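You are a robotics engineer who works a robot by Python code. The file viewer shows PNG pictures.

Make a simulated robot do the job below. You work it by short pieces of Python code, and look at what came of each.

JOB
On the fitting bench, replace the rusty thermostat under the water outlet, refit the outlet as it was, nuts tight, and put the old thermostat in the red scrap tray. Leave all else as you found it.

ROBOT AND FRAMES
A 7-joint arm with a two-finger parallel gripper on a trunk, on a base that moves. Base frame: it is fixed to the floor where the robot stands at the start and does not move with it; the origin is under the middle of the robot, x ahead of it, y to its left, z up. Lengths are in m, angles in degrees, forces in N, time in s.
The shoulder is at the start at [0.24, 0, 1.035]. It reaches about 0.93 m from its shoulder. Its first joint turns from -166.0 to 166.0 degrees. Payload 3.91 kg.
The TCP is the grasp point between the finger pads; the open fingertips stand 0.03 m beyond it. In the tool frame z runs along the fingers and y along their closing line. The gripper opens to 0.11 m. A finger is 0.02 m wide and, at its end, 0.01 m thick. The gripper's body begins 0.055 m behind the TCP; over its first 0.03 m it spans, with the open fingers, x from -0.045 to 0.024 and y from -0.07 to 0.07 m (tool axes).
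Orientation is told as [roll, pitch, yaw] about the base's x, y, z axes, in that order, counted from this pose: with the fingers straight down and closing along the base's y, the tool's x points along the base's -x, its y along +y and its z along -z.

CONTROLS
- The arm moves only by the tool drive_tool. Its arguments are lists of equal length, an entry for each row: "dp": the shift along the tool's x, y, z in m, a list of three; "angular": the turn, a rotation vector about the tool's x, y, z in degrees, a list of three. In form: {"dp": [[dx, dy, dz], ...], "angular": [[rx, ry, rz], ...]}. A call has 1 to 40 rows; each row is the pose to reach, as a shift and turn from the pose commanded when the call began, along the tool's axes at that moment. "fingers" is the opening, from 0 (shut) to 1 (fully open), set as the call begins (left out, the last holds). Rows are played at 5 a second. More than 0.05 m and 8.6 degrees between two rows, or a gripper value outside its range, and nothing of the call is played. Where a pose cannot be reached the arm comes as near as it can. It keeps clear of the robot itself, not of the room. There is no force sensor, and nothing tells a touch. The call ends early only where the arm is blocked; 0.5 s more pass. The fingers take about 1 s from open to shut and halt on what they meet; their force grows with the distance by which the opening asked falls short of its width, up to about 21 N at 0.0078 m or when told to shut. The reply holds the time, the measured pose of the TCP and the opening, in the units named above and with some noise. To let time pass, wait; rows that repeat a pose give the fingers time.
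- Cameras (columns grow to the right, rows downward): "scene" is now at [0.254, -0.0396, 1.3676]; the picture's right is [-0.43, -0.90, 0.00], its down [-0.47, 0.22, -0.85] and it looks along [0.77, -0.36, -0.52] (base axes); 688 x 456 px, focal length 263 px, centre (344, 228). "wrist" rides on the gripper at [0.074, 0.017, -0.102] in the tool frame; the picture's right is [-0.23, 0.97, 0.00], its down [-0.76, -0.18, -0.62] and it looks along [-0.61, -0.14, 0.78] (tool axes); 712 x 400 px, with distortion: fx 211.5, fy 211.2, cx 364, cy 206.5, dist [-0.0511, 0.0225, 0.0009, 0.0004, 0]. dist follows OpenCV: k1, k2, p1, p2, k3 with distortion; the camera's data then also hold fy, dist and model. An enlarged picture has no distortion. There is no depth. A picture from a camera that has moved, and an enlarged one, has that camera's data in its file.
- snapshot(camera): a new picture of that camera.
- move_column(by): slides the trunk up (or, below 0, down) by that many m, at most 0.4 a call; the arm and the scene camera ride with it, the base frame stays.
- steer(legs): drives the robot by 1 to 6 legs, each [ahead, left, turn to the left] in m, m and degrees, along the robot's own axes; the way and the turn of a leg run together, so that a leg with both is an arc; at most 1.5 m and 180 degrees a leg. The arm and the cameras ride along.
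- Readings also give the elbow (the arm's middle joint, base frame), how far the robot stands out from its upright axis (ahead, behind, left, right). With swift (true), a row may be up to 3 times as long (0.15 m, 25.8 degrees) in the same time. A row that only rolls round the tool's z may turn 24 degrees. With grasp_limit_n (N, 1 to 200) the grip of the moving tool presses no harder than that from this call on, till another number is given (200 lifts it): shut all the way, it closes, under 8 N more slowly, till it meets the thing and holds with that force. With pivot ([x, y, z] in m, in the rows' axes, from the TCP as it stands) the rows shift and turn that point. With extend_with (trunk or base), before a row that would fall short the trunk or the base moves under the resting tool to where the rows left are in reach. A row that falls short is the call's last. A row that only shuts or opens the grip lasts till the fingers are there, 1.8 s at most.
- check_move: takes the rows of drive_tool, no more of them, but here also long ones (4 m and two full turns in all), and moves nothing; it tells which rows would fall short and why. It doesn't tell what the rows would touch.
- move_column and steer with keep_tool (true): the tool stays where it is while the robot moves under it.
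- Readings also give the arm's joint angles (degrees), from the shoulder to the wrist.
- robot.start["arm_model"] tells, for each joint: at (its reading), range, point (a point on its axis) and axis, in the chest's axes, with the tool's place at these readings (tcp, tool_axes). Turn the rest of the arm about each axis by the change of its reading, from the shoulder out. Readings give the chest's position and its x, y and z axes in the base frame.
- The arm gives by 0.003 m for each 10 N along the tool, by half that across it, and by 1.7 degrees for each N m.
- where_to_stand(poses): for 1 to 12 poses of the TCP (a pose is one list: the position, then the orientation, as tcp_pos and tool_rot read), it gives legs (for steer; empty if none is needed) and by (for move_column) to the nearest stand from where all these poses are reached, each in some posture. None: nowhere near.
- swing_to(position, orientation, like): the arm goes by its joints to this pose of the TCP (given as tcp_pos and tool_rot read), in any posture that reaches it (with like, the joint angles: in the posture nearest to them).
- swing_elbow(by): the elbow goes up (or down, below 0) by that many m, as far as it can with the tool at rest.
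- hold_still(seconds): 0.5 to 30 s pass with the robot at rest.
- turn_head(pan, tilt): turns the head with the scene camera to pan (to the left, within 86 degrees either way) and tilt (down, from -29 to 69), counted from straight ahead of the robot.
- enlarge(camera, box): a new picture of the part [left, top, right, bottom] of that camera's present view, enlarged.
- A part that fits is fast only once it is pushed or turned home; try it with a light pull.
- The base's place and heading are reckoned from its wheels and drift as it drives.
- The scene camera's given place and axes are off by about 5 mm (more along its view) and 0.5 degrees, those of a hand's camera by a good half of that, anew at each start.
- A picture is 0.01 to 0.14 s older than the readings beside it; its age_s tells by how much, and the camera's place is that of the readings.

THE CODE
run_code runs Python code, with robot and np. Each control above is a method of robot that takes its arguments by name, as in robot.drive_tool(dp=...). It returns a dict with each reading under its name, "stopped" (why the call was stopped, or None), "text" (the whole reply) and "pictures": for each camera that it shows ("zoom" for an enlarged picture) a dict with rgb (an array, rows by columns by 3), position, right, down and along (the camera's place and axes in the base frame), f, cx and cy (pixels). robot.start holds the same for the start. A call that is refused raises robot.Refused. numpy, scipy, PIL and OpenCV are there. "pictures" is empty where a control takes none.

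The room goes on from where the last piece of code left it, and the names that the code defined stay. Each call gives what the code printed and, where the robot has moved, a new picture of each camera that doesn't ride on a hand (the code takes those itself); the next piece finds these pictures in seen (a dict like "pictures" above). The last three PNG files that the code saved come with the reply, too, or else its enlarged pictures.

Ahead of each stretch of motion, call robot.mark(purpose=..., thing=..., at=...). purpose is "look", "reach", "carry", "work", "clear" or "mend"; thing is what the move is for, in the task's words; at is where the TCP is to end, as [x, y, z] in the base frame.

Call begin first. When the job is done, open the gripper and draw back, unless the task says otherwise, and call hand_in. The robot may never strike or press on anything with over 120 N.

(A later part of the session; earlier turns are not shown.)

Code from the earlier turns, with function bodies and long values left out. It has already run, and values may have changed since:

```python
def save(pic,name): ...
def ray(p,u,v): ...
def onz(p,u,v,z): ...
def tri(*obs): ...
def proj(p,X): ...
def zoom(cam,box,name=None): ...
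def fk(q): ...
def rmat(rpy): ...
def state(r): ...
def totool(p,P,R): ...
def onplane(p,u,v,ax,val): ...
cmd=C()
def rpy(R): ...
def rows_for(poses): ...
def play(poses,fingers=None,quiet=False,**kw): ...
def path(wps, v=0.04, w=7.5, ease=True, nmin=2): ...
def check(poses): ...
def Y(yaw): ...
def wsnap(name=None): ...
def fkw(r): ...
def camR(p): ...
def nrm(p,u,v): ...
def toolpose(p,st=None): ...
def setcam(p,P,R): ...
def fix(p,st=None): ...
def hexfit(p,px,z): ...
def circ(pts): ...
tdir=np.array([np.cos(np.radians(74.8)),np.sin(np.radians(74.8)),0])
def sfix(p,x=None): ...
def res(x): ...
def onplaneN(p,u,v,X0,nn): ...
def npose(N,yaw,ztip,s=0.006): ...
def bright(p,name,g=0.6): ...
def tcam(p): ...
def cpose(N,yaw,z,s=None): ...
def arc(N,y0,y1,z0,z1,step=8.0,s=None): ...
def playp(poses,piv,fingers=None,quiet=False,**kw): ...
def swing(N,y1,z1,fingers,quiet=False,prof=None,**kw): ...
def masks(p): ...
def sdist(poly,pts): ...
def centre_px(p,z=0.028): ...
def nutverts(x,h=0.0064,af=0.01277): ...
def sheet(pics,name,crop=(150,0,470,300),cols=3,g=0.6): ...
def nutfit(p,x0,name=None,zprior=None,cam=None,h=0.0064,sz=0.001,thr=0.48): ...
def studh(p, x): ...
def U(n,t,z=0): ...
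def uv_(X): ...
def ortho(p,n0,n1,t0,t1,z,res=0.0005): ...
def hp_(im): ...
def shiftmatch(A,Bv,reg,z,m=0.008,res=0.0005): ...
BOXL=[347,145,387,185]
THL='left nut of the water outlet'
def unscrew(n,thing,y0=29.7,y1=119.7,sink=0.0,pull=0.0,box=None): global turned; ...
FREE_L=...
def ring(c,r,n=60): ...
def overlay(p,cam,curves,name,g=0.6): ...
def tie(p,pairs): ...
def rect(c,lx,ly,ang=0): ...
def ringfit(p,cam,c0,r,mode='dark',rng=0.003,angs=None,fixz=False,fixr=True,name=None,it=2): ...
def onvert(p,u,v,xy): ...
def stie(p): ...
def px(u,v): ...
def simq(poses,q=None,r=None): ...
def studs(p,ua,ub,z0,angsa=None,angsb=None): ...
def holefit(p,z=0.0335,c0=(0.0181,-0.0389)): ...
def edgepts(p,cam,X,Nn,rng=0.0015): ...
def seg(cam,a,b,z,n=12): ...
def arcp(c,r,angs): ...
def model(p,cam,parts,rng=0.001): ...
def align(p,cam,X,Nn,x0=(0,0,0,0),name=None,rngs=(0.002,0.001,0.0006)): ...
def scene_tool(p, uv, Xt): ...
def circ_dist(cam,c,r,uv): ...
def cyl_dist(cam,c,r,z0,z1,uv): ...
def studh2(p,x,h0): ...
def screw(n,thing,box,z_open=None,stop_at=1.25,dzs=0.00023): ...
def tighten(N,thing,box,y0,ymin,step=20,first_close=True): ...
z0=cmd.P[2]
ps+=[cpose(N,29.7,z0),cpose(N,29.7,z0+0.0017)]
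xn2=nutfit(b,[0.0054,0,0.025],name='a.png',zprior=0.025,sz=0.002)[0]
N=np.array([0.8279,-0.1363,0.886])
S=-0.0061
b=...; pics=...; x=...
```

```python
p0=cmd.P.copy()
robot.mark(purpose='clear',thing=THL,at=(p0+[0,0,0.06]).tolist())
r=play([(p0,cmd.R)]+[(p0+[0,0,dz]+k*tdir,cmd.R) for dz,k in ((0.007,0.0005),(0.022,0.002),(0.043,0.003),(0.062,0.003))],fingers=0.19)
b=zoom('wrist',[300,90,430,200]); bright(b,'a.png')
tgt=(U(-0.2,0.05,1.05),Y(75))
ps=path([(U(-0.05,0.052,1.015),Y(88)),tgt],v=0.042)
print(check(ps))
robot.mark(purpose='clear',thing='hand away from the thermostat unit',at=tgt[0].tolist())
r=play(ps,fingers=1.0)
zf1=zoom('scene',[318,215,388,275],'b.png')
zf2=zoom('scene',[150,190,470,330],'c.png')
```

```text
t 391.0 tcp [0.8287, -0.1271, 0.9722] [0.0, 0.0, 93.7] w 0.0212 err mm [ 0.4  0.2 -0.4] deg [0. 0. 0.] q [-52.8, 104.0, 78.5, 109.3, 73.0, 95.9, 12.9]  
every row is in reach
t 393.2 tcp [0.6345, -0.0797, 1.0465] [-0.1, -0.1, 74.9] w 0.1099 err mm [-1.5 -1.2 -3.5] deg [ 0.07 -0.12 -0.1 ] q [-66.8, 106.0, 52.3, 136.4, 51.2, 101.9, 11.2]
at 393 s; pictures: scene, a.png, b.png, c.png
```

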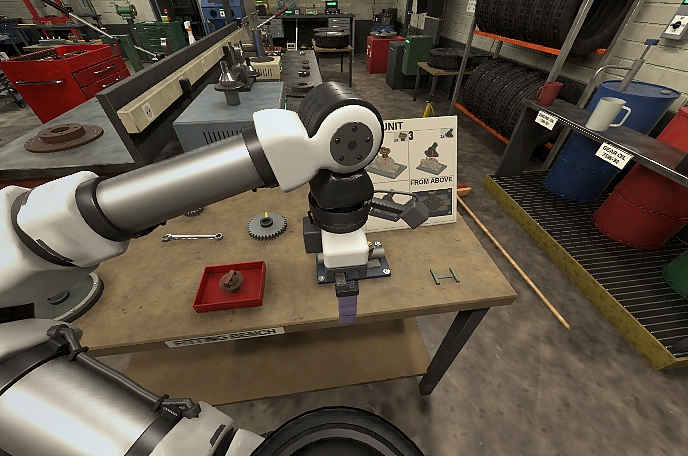

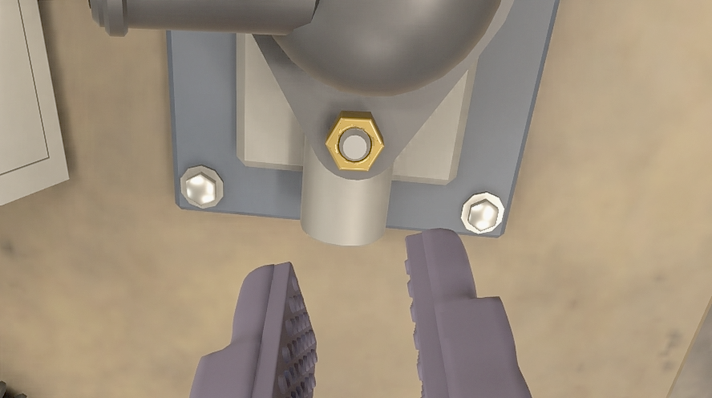

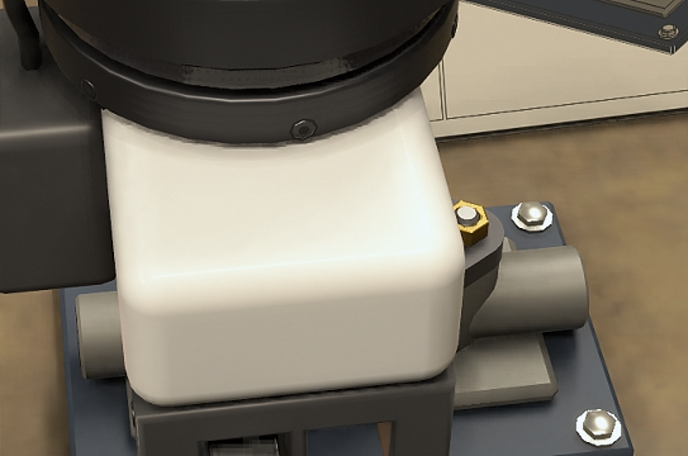

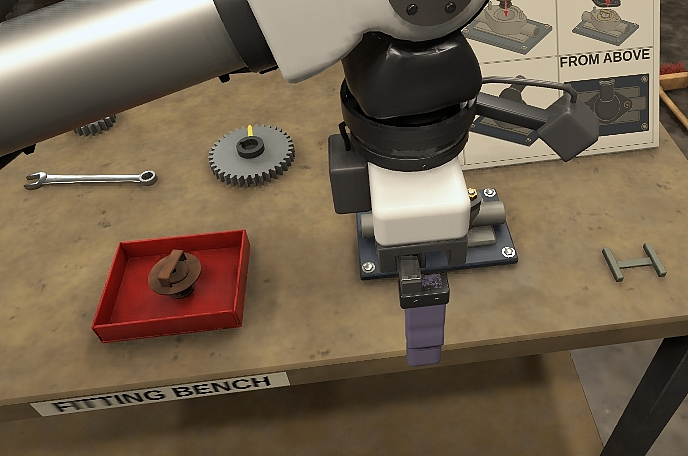

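```python
w=wsnap('a.png'); wf=fix(w,state(cmd.last)); c=proj(wf,[U(0,0,0.88)])[0]; print(c)
z=zoom('wrist',[max(0,c[0]-65),max(0,c[1]-55),c[0]+65,c[1]+55]); bright(z,'b.png',0.8)
```

```text
[200.1001 116.6973]
at 393 s; pictures: a.png, b.png
```

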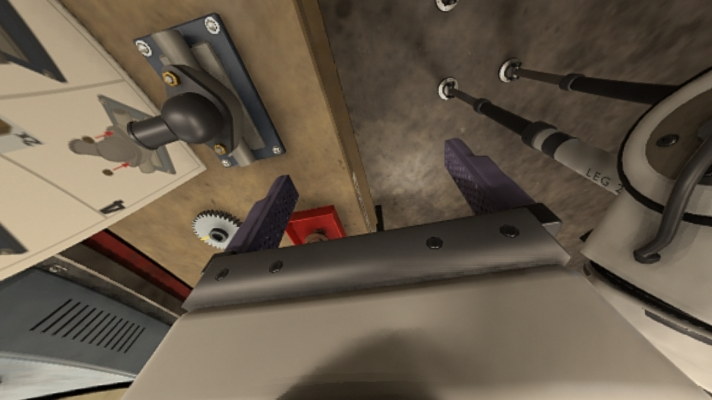

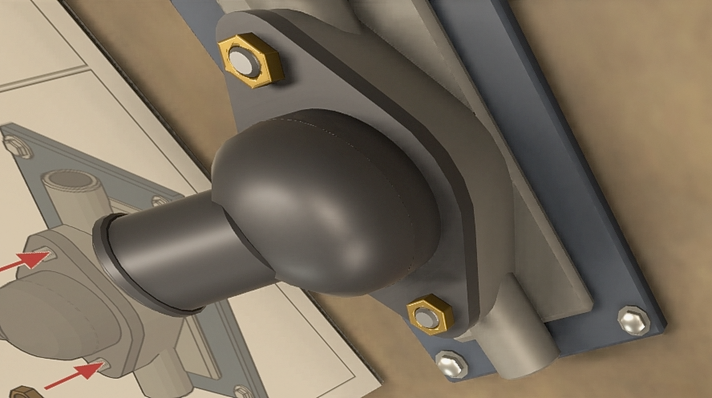

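Request:
hand_in()

```text
Handed in.
```

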